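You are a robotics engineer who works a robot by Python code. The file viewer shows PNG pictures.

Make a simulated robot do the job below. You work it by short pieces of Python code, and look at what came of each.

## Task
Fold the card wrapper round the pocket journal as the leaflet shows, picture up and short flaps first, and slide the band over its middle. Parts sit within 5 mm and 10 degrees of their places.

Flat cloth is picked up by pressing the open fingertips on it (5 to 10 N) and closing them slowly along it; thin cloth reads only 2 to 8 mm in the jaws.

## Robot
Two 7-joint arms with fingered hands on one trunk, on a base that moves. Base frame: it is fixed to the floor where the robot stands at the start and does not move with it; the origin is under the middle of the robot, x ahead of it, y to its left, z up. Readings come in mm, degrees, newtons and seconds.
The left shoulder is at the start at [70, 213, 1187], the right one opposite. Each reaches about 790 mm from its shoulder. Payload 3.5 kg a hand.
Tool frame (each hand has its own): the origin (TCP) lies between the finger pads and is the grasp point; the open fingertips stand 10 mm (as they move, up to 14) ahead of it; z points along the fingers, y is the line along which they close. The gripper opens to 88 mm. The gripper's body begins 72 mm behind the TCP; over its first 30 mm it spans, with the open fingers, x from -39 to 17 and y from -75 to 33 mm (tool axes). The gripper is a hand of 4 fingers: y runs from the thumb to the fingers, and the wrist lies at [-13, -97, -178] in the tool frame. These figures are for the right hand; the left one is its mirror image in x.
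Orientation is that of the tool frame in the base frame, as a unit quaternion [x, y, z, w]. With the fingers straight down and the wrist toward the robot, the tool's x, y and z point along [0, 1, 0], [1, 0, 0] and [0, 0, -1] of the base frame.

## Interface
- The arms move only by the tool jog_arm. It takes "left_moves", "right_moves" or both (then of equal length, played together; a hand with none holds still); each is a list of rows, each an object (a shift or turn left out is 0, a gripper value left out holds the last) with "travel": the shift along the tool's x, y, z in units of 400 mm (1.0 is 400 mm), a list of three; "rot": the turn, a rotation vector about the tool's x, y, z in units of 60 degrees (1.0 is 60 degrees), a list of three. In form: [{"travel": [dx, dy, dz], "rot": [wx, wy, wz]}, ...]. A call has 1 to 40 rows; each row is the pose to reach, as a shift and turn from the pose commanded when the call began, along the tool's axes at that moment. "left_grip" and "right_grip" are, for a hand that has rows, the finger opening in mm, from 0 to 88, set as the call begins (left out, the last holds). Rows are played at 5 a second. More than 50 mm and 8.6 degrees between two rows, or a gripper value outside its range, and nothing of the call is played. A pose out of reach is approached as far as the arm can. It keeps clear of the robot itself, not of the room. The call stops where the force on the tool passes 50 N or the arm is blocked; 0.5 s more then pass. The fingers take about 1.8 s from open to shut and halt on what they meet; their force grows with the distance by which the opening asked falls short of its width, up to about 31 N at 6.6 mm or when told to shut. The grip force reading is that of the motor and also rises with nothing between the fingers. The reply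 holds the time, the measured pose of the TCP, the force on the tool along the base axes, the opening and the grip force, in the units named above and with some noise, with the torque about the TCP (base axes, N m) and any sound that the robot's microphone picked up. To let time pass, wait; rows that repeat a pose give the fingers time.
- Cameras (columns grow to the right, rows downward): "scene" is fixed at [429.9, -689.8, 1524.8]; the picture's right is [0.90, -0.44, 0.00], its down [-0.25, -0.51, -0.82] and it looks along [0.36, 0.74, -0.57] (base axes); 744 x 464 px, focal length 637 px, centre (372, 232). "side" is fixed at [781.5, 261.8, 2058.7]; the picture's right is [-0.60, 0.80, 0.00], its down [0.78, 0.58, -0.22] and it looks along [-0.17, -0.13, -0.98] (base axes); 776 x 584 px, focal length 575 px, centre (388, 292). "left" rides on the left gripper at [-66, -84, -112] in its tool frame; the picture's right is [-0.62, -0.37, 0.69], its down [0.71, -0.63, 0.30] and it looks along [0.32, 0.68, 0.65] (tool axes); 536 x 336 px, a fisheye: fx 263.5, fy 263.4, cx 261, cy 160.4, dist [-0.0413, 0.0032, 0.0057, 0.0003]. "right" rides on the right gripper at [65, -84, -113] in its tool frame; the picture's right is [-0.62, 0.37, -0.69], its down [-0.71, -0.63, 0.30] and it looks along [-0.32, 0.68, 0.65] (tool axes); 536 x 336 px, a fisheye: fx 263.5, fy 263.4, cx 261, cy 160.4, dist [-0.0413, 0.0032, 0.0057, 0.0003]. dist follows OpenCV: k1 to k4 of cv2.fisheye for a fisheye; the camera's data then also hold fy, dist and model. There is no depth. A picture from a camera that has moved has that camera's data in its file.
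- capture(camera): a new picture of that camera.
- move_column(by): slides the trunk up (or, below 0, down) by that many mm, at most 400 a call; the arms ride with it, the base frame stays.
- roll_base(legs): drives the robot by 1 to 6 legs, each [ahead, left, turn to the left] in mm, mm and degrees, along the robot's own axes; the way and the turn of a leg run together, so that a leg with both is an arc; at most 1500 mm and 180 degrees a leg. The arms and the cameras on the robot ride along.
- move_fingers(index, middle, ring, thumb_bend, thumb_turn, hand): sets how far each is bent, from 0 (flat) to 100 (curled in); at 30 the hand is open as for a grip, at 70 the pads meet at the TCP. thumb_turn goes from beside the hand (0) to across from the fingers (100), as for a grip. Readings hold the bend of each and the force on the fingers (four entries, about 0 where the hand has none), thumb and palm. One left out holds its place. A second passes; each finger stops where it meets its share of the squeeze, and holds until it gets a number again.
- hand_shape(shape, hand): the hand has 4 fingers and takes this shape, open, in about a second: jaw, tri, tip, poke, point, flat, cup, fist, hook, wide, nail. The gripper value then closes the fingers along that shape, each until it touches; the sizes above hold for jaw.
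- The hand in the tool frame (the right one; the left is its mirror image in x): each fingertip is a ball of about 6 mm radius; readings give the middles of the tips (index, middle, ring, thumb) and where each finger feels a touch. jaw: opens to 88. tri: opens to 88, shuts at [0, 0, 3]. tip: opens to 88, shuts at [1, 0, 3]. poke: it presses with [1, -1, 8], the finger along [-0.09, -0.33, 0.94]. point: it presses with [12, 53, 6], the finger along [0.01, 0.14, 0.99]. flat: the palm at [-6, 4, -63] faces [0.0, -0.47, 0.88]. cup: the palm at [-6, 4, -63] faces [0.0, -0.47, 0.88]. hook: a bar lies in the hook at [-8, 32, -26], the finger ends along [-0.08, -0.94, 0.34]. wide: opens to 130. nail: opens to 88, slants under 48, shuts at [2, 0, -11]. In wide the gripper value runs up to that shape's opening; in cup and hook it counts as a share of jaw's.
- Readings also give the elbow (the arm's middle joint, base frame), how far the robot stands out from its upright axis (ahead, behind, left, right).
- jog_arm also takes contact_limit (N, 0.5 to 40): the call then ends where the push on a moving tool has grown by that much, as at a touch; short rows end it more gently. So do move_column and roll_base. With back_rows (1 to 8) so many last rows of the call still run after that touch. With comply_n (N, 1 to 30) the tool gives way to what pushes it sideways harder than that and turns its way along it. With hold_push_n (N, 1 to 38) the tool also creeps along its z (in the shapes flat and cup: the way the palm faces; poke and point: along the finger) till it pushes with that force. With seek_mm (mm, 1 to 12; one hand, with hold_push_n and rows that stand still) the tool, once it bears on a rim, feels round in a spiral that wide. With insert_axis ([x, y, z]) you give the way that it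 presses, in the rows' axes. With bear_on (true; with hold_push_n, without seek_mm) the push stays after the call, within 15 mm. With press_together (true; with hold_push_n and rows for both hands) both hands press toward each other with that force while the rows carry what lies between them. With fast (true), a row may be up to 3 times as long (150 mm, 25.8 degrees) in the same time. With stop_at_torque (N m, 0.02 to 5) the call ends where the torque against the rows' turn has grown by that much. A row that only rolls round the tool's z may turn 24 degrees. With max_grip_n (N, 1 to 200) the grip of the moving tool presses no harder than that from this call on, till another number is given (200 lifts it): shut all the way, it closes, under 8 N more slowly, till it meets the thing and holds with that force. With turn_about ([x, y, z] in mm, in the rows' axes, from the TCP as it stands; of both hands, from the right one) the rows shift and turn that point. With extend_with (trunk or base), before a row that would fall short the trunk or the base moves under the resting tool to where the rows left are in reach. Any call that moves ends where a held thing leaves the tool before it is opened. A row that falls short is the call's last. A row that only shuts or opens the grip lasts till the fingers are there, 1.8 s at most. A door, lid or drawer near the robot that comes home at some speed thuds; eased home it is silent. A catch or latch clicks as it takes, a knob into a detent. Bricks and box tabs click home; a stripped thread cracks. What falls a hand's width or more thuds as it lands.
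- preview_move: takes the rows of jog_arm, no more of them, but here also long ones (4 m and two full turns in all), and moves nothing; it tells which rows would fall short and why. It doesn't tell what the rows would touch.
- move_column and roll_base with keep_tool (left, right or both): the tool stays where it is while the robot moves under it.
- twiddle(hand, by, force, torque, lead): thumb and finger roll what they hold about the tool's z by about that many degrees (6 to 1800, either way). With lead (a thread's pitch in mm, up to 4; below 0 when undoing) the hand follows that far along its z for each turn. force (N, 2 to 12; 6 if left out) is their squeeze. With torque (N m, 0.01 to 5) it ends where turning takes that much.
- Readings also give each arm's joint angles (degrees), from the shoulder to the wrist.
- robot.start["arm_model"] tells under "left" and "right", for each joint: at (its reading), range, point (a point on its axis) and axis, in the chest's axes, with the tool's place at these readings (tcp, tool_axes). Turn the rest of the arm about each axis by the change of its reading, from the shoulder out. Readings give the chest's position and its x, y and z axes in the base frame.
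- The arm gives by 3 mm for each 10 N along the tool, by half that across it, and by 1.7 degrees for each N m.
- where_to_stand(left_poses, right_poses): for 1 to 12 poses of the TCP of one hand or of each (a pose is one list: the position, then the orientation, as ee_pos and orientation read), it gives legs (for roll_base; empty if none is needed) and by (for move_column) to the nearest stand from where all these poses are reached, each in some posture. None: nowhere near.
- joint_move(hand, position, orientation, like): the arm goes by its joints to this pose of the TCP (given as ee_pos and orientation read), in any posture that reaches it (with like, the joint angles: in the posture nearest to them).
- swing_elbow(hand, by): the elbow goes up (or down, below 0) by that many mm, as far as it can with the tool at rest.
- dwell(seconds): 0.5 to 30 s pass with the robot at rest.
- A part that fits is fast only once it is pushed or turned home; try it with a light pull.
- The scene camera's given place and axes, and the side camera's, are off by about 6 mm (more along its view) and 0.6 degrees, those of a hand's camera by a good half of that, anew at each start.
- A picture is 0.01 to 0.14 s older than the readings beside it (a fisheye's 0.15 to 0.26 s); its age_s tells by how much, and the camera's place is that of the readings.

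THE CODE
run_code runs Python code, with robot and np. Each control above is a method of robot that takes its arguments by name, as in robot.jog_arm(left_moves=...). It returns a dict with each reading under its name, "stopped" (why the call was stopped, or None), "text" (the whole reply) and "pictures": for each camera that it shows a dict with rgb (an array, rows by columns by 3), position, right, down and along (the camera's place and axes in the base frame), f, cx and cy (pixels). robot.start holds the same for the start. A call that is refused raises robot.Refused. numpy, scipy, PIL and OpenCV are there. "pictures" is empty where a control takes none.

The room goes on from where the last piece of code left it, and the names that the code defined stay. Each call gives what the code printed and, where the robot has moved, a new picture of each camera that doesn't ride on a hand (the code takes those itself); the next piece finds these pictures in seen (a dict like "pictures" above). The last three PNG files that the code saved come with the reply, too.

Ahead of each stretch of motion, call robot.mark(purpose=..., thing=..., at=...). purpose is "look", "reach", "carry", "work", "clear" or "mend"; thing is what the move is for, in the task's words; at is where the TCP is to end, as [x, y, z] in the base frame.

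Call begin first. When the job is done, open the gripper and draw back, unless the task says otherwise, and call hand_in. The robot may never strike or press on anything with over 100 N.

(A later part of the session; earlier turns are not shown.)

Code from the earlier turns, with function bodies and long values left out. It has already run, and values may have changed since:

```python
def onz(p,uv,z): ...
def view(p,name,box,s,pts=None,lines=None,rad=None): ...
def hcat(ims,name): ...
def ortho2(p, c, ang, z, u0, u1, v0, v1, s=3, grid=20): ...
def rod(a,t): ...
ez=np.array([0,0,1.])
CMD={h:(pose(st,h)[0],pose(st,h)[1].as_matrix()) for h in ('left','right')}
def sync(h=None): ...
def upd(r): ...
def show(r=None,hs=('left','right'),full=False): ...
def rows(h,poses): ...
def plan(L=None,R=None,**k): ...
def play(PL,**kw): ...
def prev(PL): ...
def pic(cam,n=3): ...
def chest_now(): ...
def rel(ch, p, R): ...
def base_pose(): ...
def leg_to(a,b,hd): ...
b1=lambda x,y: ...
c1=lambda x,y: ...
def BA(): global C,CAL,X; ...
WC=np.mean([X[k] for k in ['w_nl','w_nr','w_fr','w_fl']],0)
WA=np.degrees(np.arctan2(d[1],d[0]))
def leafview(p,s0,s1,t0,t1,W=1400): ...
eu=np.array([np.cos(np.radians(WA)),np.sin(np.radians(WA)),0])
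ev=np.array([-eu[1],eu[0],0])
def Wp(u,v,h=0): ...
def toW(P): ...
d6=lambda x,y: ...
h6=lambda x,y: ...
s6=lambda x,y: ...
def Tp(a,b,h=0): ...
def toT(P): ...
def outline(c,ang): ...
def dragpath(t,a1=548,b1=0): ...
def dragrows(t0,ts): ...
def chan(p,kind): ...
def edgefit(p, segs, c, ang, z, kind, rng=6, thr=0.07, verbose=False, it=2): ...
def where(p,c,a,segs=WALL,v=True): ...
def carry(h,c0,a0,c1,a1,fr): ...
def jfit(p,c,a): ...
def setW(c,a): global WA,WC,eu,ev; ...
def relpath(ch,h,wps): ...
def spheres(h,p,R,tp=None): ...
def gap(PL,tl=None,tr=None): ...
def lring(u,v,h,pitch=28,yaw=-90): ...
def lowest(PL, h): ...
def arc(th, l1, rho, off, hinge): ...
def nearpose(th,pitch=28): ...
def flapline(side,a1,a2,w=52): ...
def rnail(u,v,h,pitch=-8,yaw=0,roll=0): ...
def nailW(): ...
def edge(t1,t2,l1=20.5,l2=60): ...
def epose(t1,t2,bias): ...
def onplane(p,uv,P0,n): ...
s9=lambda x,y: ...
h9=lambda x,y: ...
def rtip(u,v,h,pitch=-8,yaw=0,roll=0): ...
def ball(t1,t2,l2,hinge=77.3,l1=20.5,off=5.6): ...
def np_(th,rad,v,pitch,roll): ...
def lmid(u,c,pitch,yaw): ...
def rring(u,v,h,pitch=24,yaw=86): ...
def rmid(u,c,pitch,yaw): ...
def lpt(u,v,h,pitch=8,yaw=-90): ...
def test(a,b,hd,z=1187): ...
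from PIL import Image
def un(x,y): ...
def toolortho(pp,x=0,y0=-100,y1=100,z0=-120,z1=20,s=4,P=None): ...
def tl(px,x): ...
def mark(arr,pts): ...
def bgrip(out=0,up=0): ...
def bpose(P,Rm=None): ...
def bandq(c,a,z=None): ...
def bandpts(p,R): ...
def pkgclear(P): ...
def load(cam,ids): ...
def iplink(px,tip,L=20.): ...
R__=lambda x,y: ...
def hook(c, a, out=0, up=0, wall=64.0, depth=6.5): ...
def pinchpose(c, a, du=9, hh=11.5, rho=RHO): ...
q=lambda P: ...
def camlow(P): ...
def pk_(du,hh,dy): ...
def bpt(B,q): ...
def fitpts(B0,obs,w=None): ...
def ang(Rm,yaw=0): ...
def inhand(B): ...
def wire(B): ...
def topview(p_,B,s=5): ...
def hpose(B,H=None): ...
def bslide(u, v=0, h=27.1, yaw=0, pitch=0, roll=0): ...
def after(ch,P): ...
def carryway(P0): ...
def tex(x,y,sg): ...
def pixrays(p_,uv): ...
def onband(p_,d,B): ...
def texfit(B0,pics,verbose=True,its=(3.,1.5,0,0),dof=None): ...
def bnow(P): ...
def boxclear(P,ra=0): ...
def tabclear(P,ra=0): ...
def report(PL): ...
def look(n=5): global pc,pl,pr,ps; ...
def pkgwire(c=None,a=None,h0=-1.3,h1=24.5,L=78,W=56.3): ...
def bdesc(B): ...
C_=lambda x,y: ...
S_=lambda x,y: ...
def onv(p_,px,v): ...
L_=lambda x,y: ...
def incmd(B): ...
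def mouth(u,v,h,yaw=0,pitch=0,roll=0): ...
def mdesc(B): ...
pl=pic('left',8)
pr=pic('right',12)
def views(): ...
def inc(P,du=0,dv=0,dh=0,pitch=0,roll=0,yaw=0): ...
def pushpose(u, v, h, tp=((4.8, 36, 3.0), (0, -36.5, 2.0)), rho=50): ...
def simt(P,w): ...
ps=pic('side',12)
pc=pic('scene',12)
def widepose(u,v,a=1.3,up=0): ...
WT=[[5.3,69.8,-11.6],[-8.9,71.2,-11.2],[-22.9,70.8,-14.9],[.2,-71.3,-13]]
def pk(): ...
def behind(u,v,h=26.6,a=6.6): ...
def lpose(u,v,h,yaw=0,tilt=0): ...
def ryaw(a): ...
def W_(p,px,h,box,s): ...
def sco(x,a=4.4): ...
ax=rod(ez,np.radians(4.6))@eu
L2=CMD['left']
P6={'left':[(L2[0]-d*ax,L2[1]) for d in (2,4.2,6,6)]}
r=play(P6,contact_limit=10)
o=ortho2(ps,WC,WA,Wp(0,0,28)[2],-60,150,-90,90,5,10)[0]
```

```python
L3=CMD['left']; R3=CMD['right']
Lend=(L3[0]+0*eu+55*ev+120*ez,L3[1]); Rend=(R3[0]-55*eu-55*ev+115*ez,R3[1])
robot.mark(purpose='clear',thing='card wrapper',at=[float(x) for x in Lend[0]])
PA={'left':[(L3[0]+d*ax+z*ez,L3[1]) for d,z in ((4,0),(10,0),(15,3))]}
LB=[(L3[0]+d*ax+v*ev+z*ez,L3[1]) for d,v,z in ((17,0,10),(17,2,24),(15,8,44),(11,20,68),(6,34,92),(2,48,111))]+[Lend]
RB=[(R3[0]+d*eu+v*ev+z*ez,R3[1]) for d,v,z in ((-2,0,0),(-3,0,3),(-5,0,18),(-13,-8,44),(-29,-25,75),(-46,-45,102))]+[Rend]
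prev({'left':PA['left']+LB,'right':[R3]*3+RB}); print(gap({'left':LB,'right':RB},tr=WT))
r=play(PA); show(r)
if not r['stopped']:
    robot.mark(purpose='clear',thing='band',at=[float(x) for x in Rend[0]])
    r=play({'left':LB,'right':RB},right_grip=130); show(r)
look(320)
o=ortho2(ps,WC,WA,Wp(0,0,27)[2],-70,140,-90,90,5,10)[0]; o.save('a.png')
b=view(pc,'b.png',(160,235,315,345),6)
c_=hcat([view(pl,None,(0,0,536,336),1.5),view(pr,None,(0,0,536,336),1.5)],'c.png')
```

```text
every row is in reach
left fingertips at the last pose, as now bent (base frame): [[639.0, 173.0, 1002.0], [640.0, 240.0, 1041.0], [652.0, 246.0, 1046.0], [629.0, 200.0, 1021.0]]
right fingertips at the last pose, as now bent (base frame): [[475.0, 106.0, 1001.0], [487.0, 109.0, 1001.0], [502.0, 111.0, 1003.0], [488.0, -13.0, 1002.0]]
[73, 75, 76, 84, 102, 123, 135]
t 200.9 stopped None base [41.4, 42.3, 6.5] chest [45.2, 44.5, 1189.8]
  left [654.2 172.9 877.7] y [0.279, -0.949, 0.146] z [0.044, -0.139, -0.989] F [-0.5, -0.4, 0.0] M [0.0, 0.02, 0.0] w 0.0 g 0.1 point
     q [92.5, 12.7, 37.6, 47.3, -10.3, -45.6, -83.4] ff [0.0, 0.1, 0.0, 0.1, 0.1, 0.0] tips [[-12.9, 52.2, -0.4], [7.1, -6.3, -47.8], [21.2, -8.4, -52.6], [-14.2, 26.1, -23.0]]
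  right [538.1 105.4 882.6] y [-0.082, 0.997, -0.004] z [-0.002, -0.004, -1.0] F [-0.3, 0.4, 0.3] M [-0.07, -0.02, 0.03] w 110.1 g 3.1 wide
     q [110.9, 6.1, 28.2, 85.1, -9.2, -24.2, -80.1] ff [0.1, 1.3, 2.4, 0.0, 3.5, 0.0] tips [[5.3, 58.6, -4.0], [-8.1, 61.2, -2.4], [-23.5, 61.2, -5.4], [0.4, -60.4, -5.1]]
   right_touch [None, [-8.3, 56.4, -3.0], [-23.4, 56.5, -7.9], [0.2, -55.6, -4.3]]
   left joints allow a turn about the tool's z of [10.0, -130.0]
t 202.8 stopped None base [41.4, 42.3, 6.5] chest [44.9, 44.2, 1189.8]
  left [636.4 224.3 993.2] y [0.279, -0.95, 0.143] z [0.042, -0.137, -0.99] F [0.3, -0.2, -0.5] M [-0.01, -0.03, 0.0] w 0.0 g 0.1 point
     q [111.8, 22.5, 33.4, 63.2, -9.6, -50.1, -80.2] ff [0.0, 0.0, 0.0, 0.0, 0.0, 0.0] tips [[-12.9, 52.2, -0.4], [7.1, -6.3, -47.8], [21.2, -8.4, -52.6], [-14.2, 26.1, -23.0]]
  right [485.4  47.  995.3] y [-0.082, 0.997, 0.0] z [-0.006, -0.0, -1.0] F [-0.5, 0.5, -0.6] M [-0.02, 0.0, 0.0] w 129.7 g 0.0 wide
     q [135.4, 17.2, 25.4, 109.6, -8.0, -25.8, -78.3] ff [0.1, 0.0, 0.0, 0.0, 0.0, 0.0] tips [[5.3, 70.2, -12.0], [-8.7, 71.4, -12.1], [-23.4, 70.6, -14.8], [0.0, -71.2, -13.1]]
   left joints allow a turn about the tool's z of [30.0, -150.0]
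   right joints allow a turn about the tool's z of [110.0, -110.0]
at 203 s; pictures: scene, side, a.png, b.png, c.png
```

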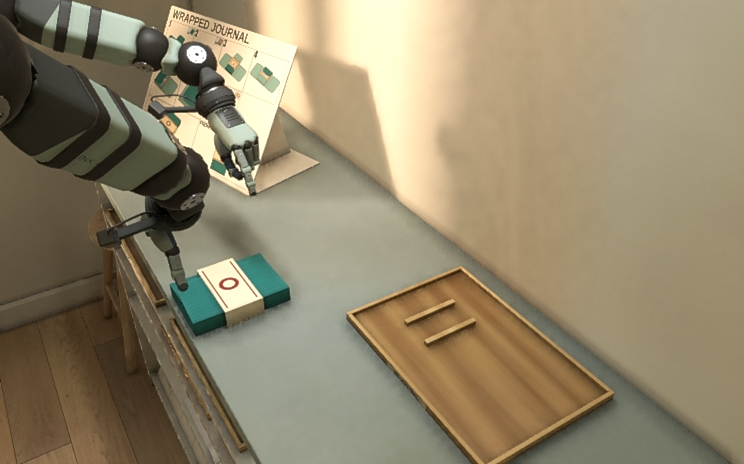

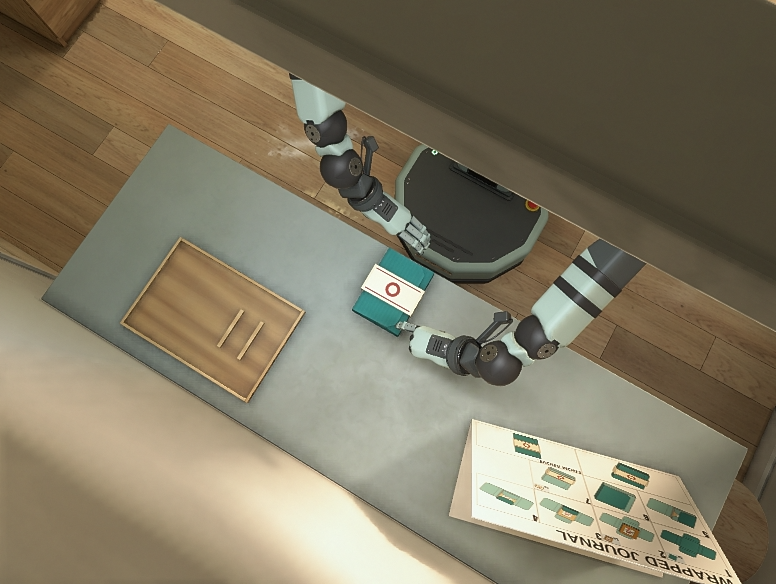

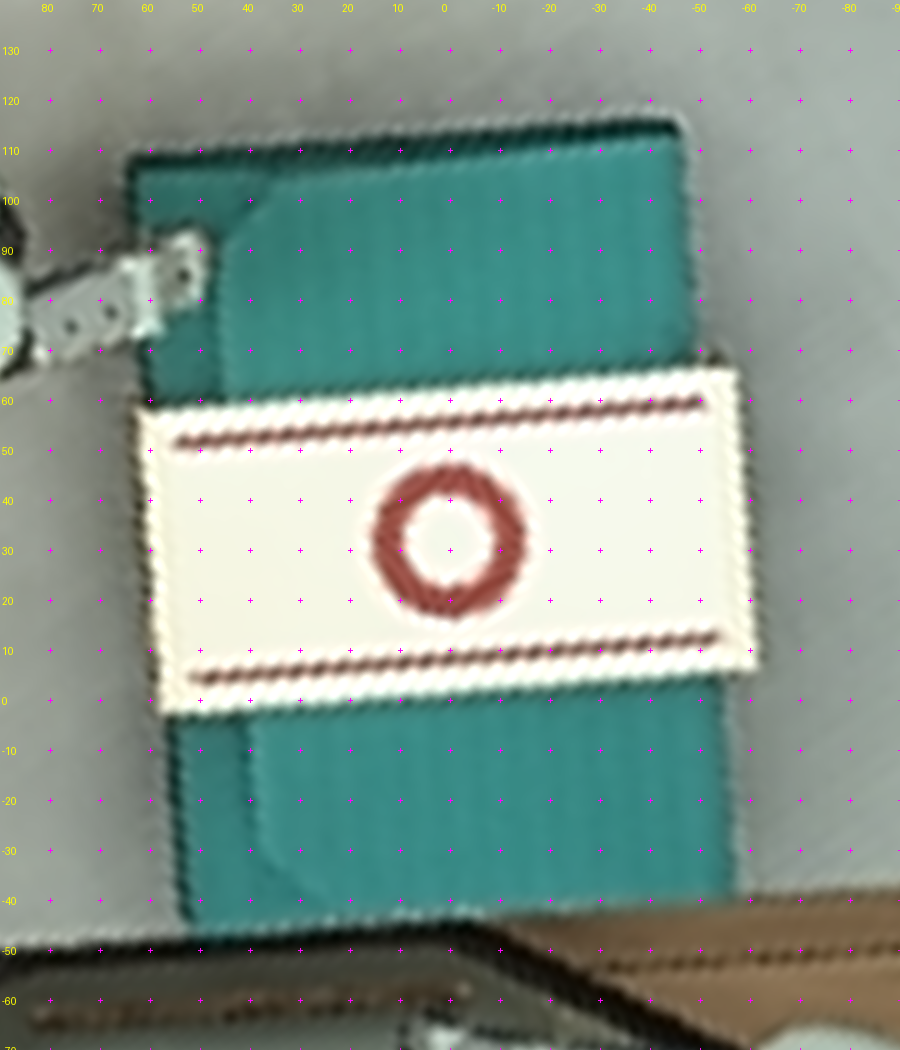

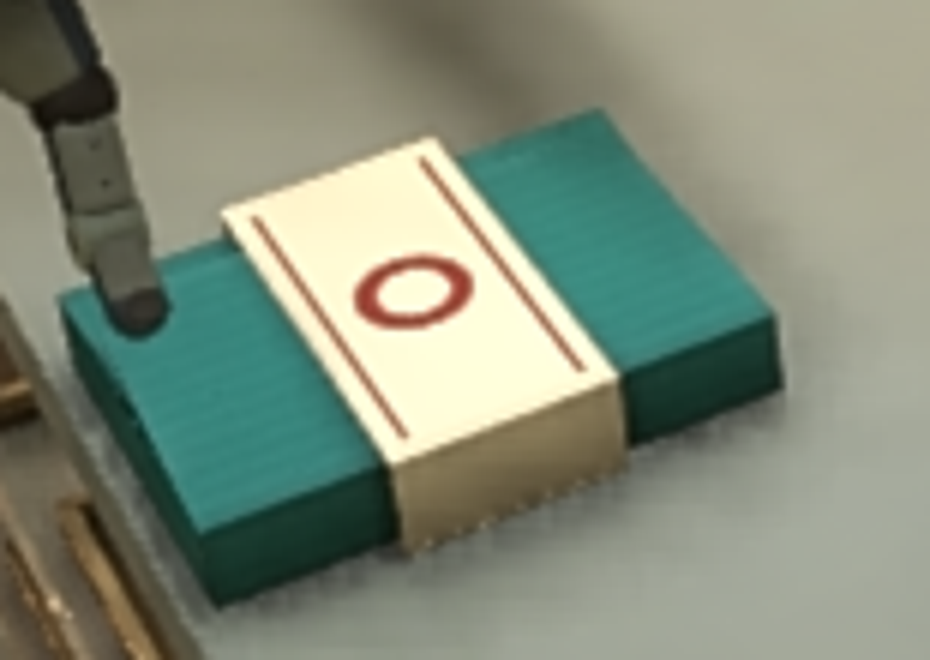

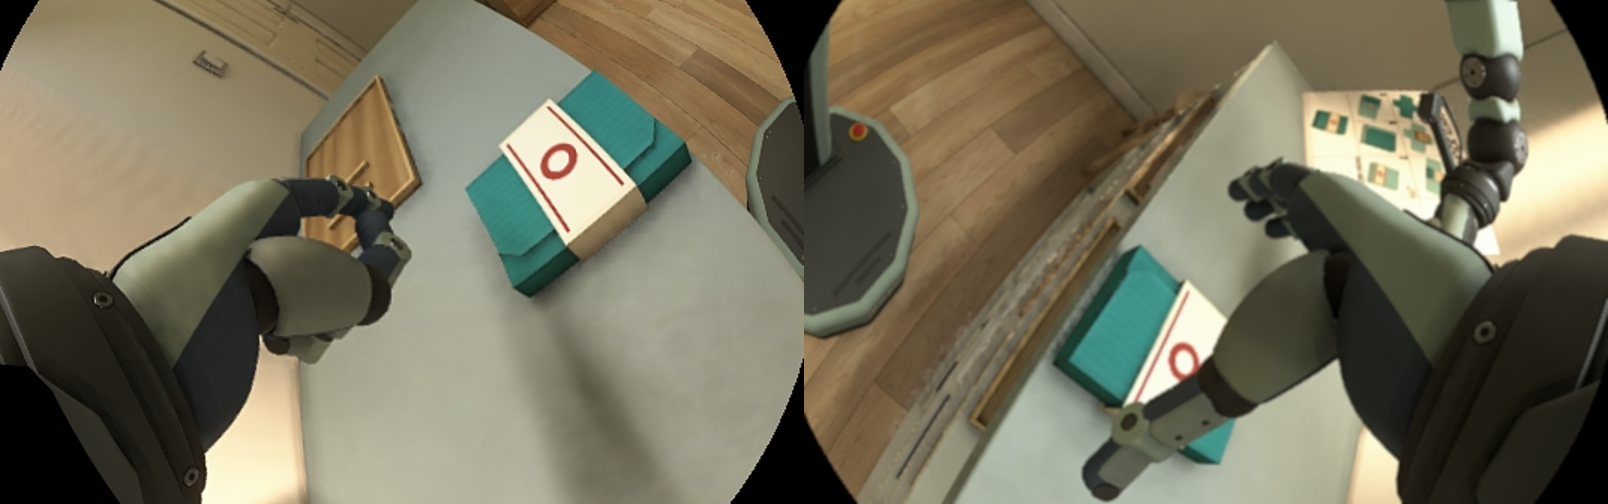

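```python
Bf=texfit(bslide(32,.5,30.3,4.3),[ps,pc]); print(toW(Bf[0]).round(1)); 
try: print(bdesc(Bf))
except Exception as e: print(e)
c,a_=edgefit(ps,[((-75,55.2),(-38,55.2)),((38,55.2),(42,55.2)),((-75,-55.2),(-38,-55.2)),((38,-55.2),(76,-55.2)),((77,50),(77,-55)),((-77,50),(-77,-50))],Wp(32.5,2.5,0),WA+4.3,Wp(0,0,25)[2],'green',verbose=True)
print(toW(c),a_-WA)
s0=robot.start['pictures']
hcat([Image.fromarray(s0['scene']['rgb']),Image.fromarray(pc['rgb'])],'a.png')
hcat([Image.fromarray(s0['side']['rgb']),Image.fromarray(ps['rgb'])],'b.png')
view(pl,'c.png',(290,30,480,210),5)
```

```text
texfit rms 0.051 [1397, 1627]
[32.2  0.9 30.3]
('u,v,h', [32.2, 0.9, 30.3], 'roll,pitch,yaw', [-0.18, -0.09, 4.42])
  n 99 grow 0.56 {0: -0.2, 1: -0.5, 2: -0.1, 3: -0.2, 4: 0.1, 5: 0.8}
[34.7  3.8  0. ] 4.161388750687458
at 203 s; pictures: a.png, b.png, c.png
```

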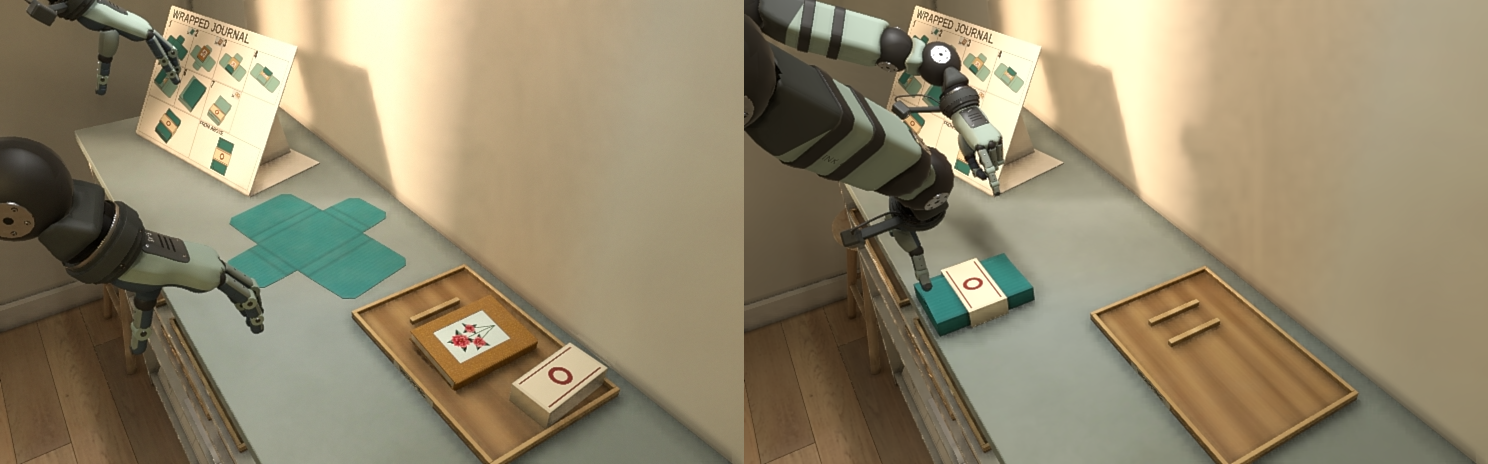

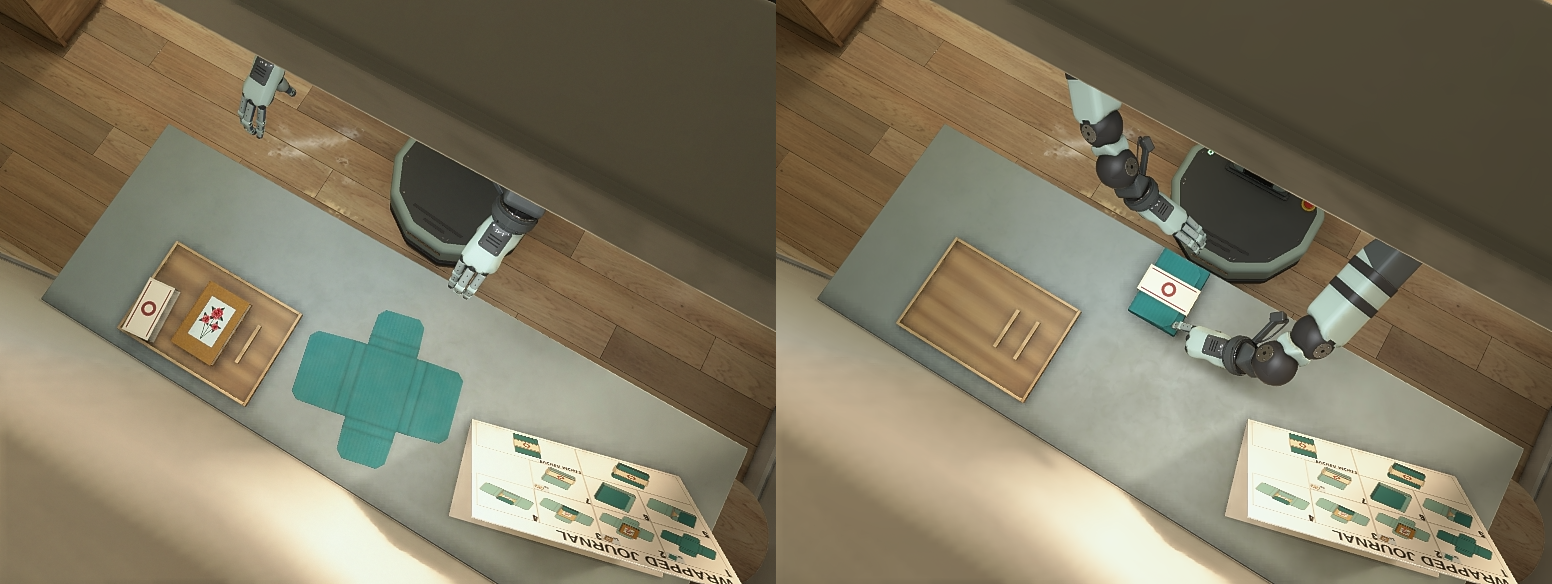

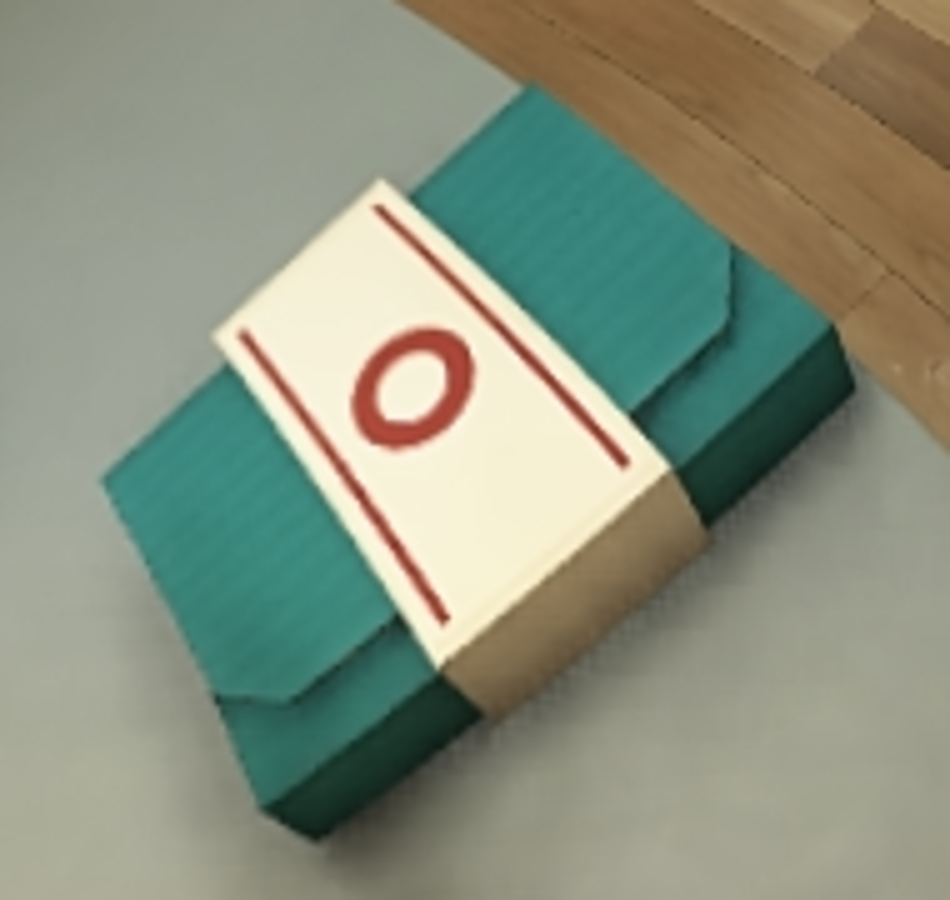

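```python
robot.mark(purpose='clear',thing='card wrapper',at=[float(x) for x in CMD['left'][0]])
r=upd(robot.hand_shape(shape='jaw',hand='left')); show(r)
look(330)
Bf=texfit(Bf,[ps,pc]); print(bdesc(Bf))
b=view(pc,'b.png',(160,235,315,345),6)
```

```text
t 203.7 stopped None base [41.4, 42.3, 6.5] chest [44.8, 44.2, 1189.8]
  left [636.2 223.9 993.3] y [0.279, -0.95, 0.143] z [0.042, -0.137, -0.99] F [-0.3, 0.2, -0.4] M [0.01, 0.05, 0.01] w 80.8 g 0.1 jaw
     q [111.8, 22.5, 33.4, 63.3, -9.6, -50.0, -80.2] ff [0.0, 0.1, 0.1, 0.1, 0.1, 0.1] tips [[-5.9, 49.5, 1.3], [8.7, 43.0, 4.2], [22.9, 43.2, 1.8], [-1.4, -46.2, 2.8]]
  right [485.4  47.1 995.2] y [-0.082, 0.997, 0.0] z [-0.006, -0.0, -1.0] F [-0.1, -0.3, 0.6] M [-0.02, 0.04, -0.01] w 129.7 g 0.0 wide
     q [135.4, 17.2, 25.4, 109.6, -8.0, -25.8, -78.3] ff [0.0, 0.0, 0.1, 0.0, 0.0, 0.1] tips [[5.3, 70.2, -12.0], [-8.7, 71.4, -12.1], [-23.4, 70.6, -14.8], [0.0, -71.2, -13.1]]
  texfit rms 0.051 [1397, 1627]
('u,v,h', [32.2, 0.9, 30.3], 'roll,pitch,yaw', [-0.17, -0.1, 4.42])
at 204 s; pictures: scene, side, b.png
```

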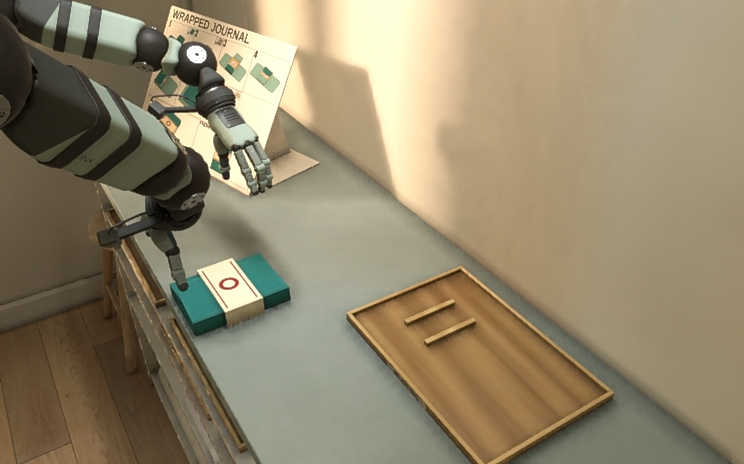

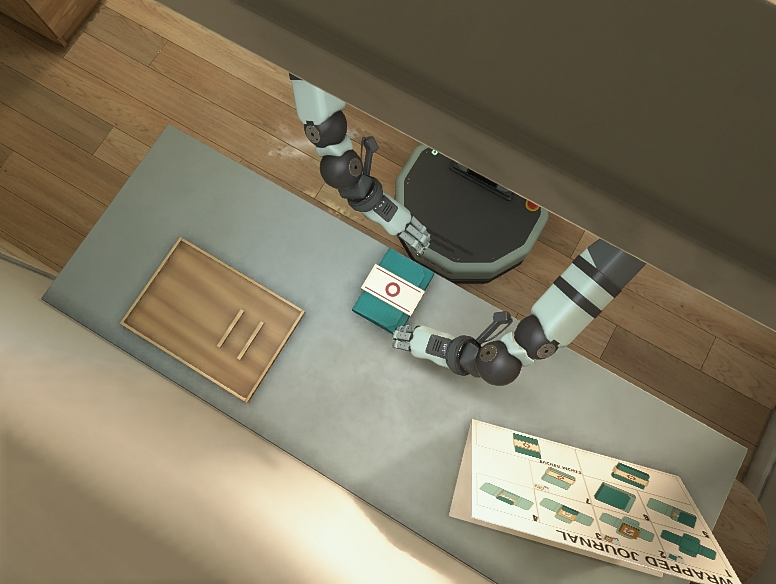

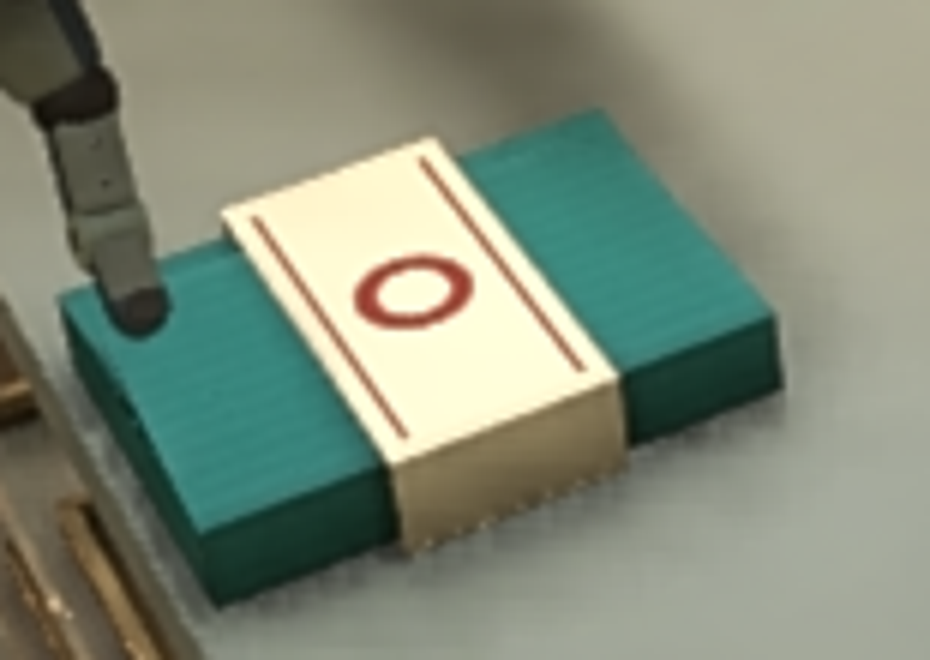

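Request:
hand_in()

```text
Handed in.
```

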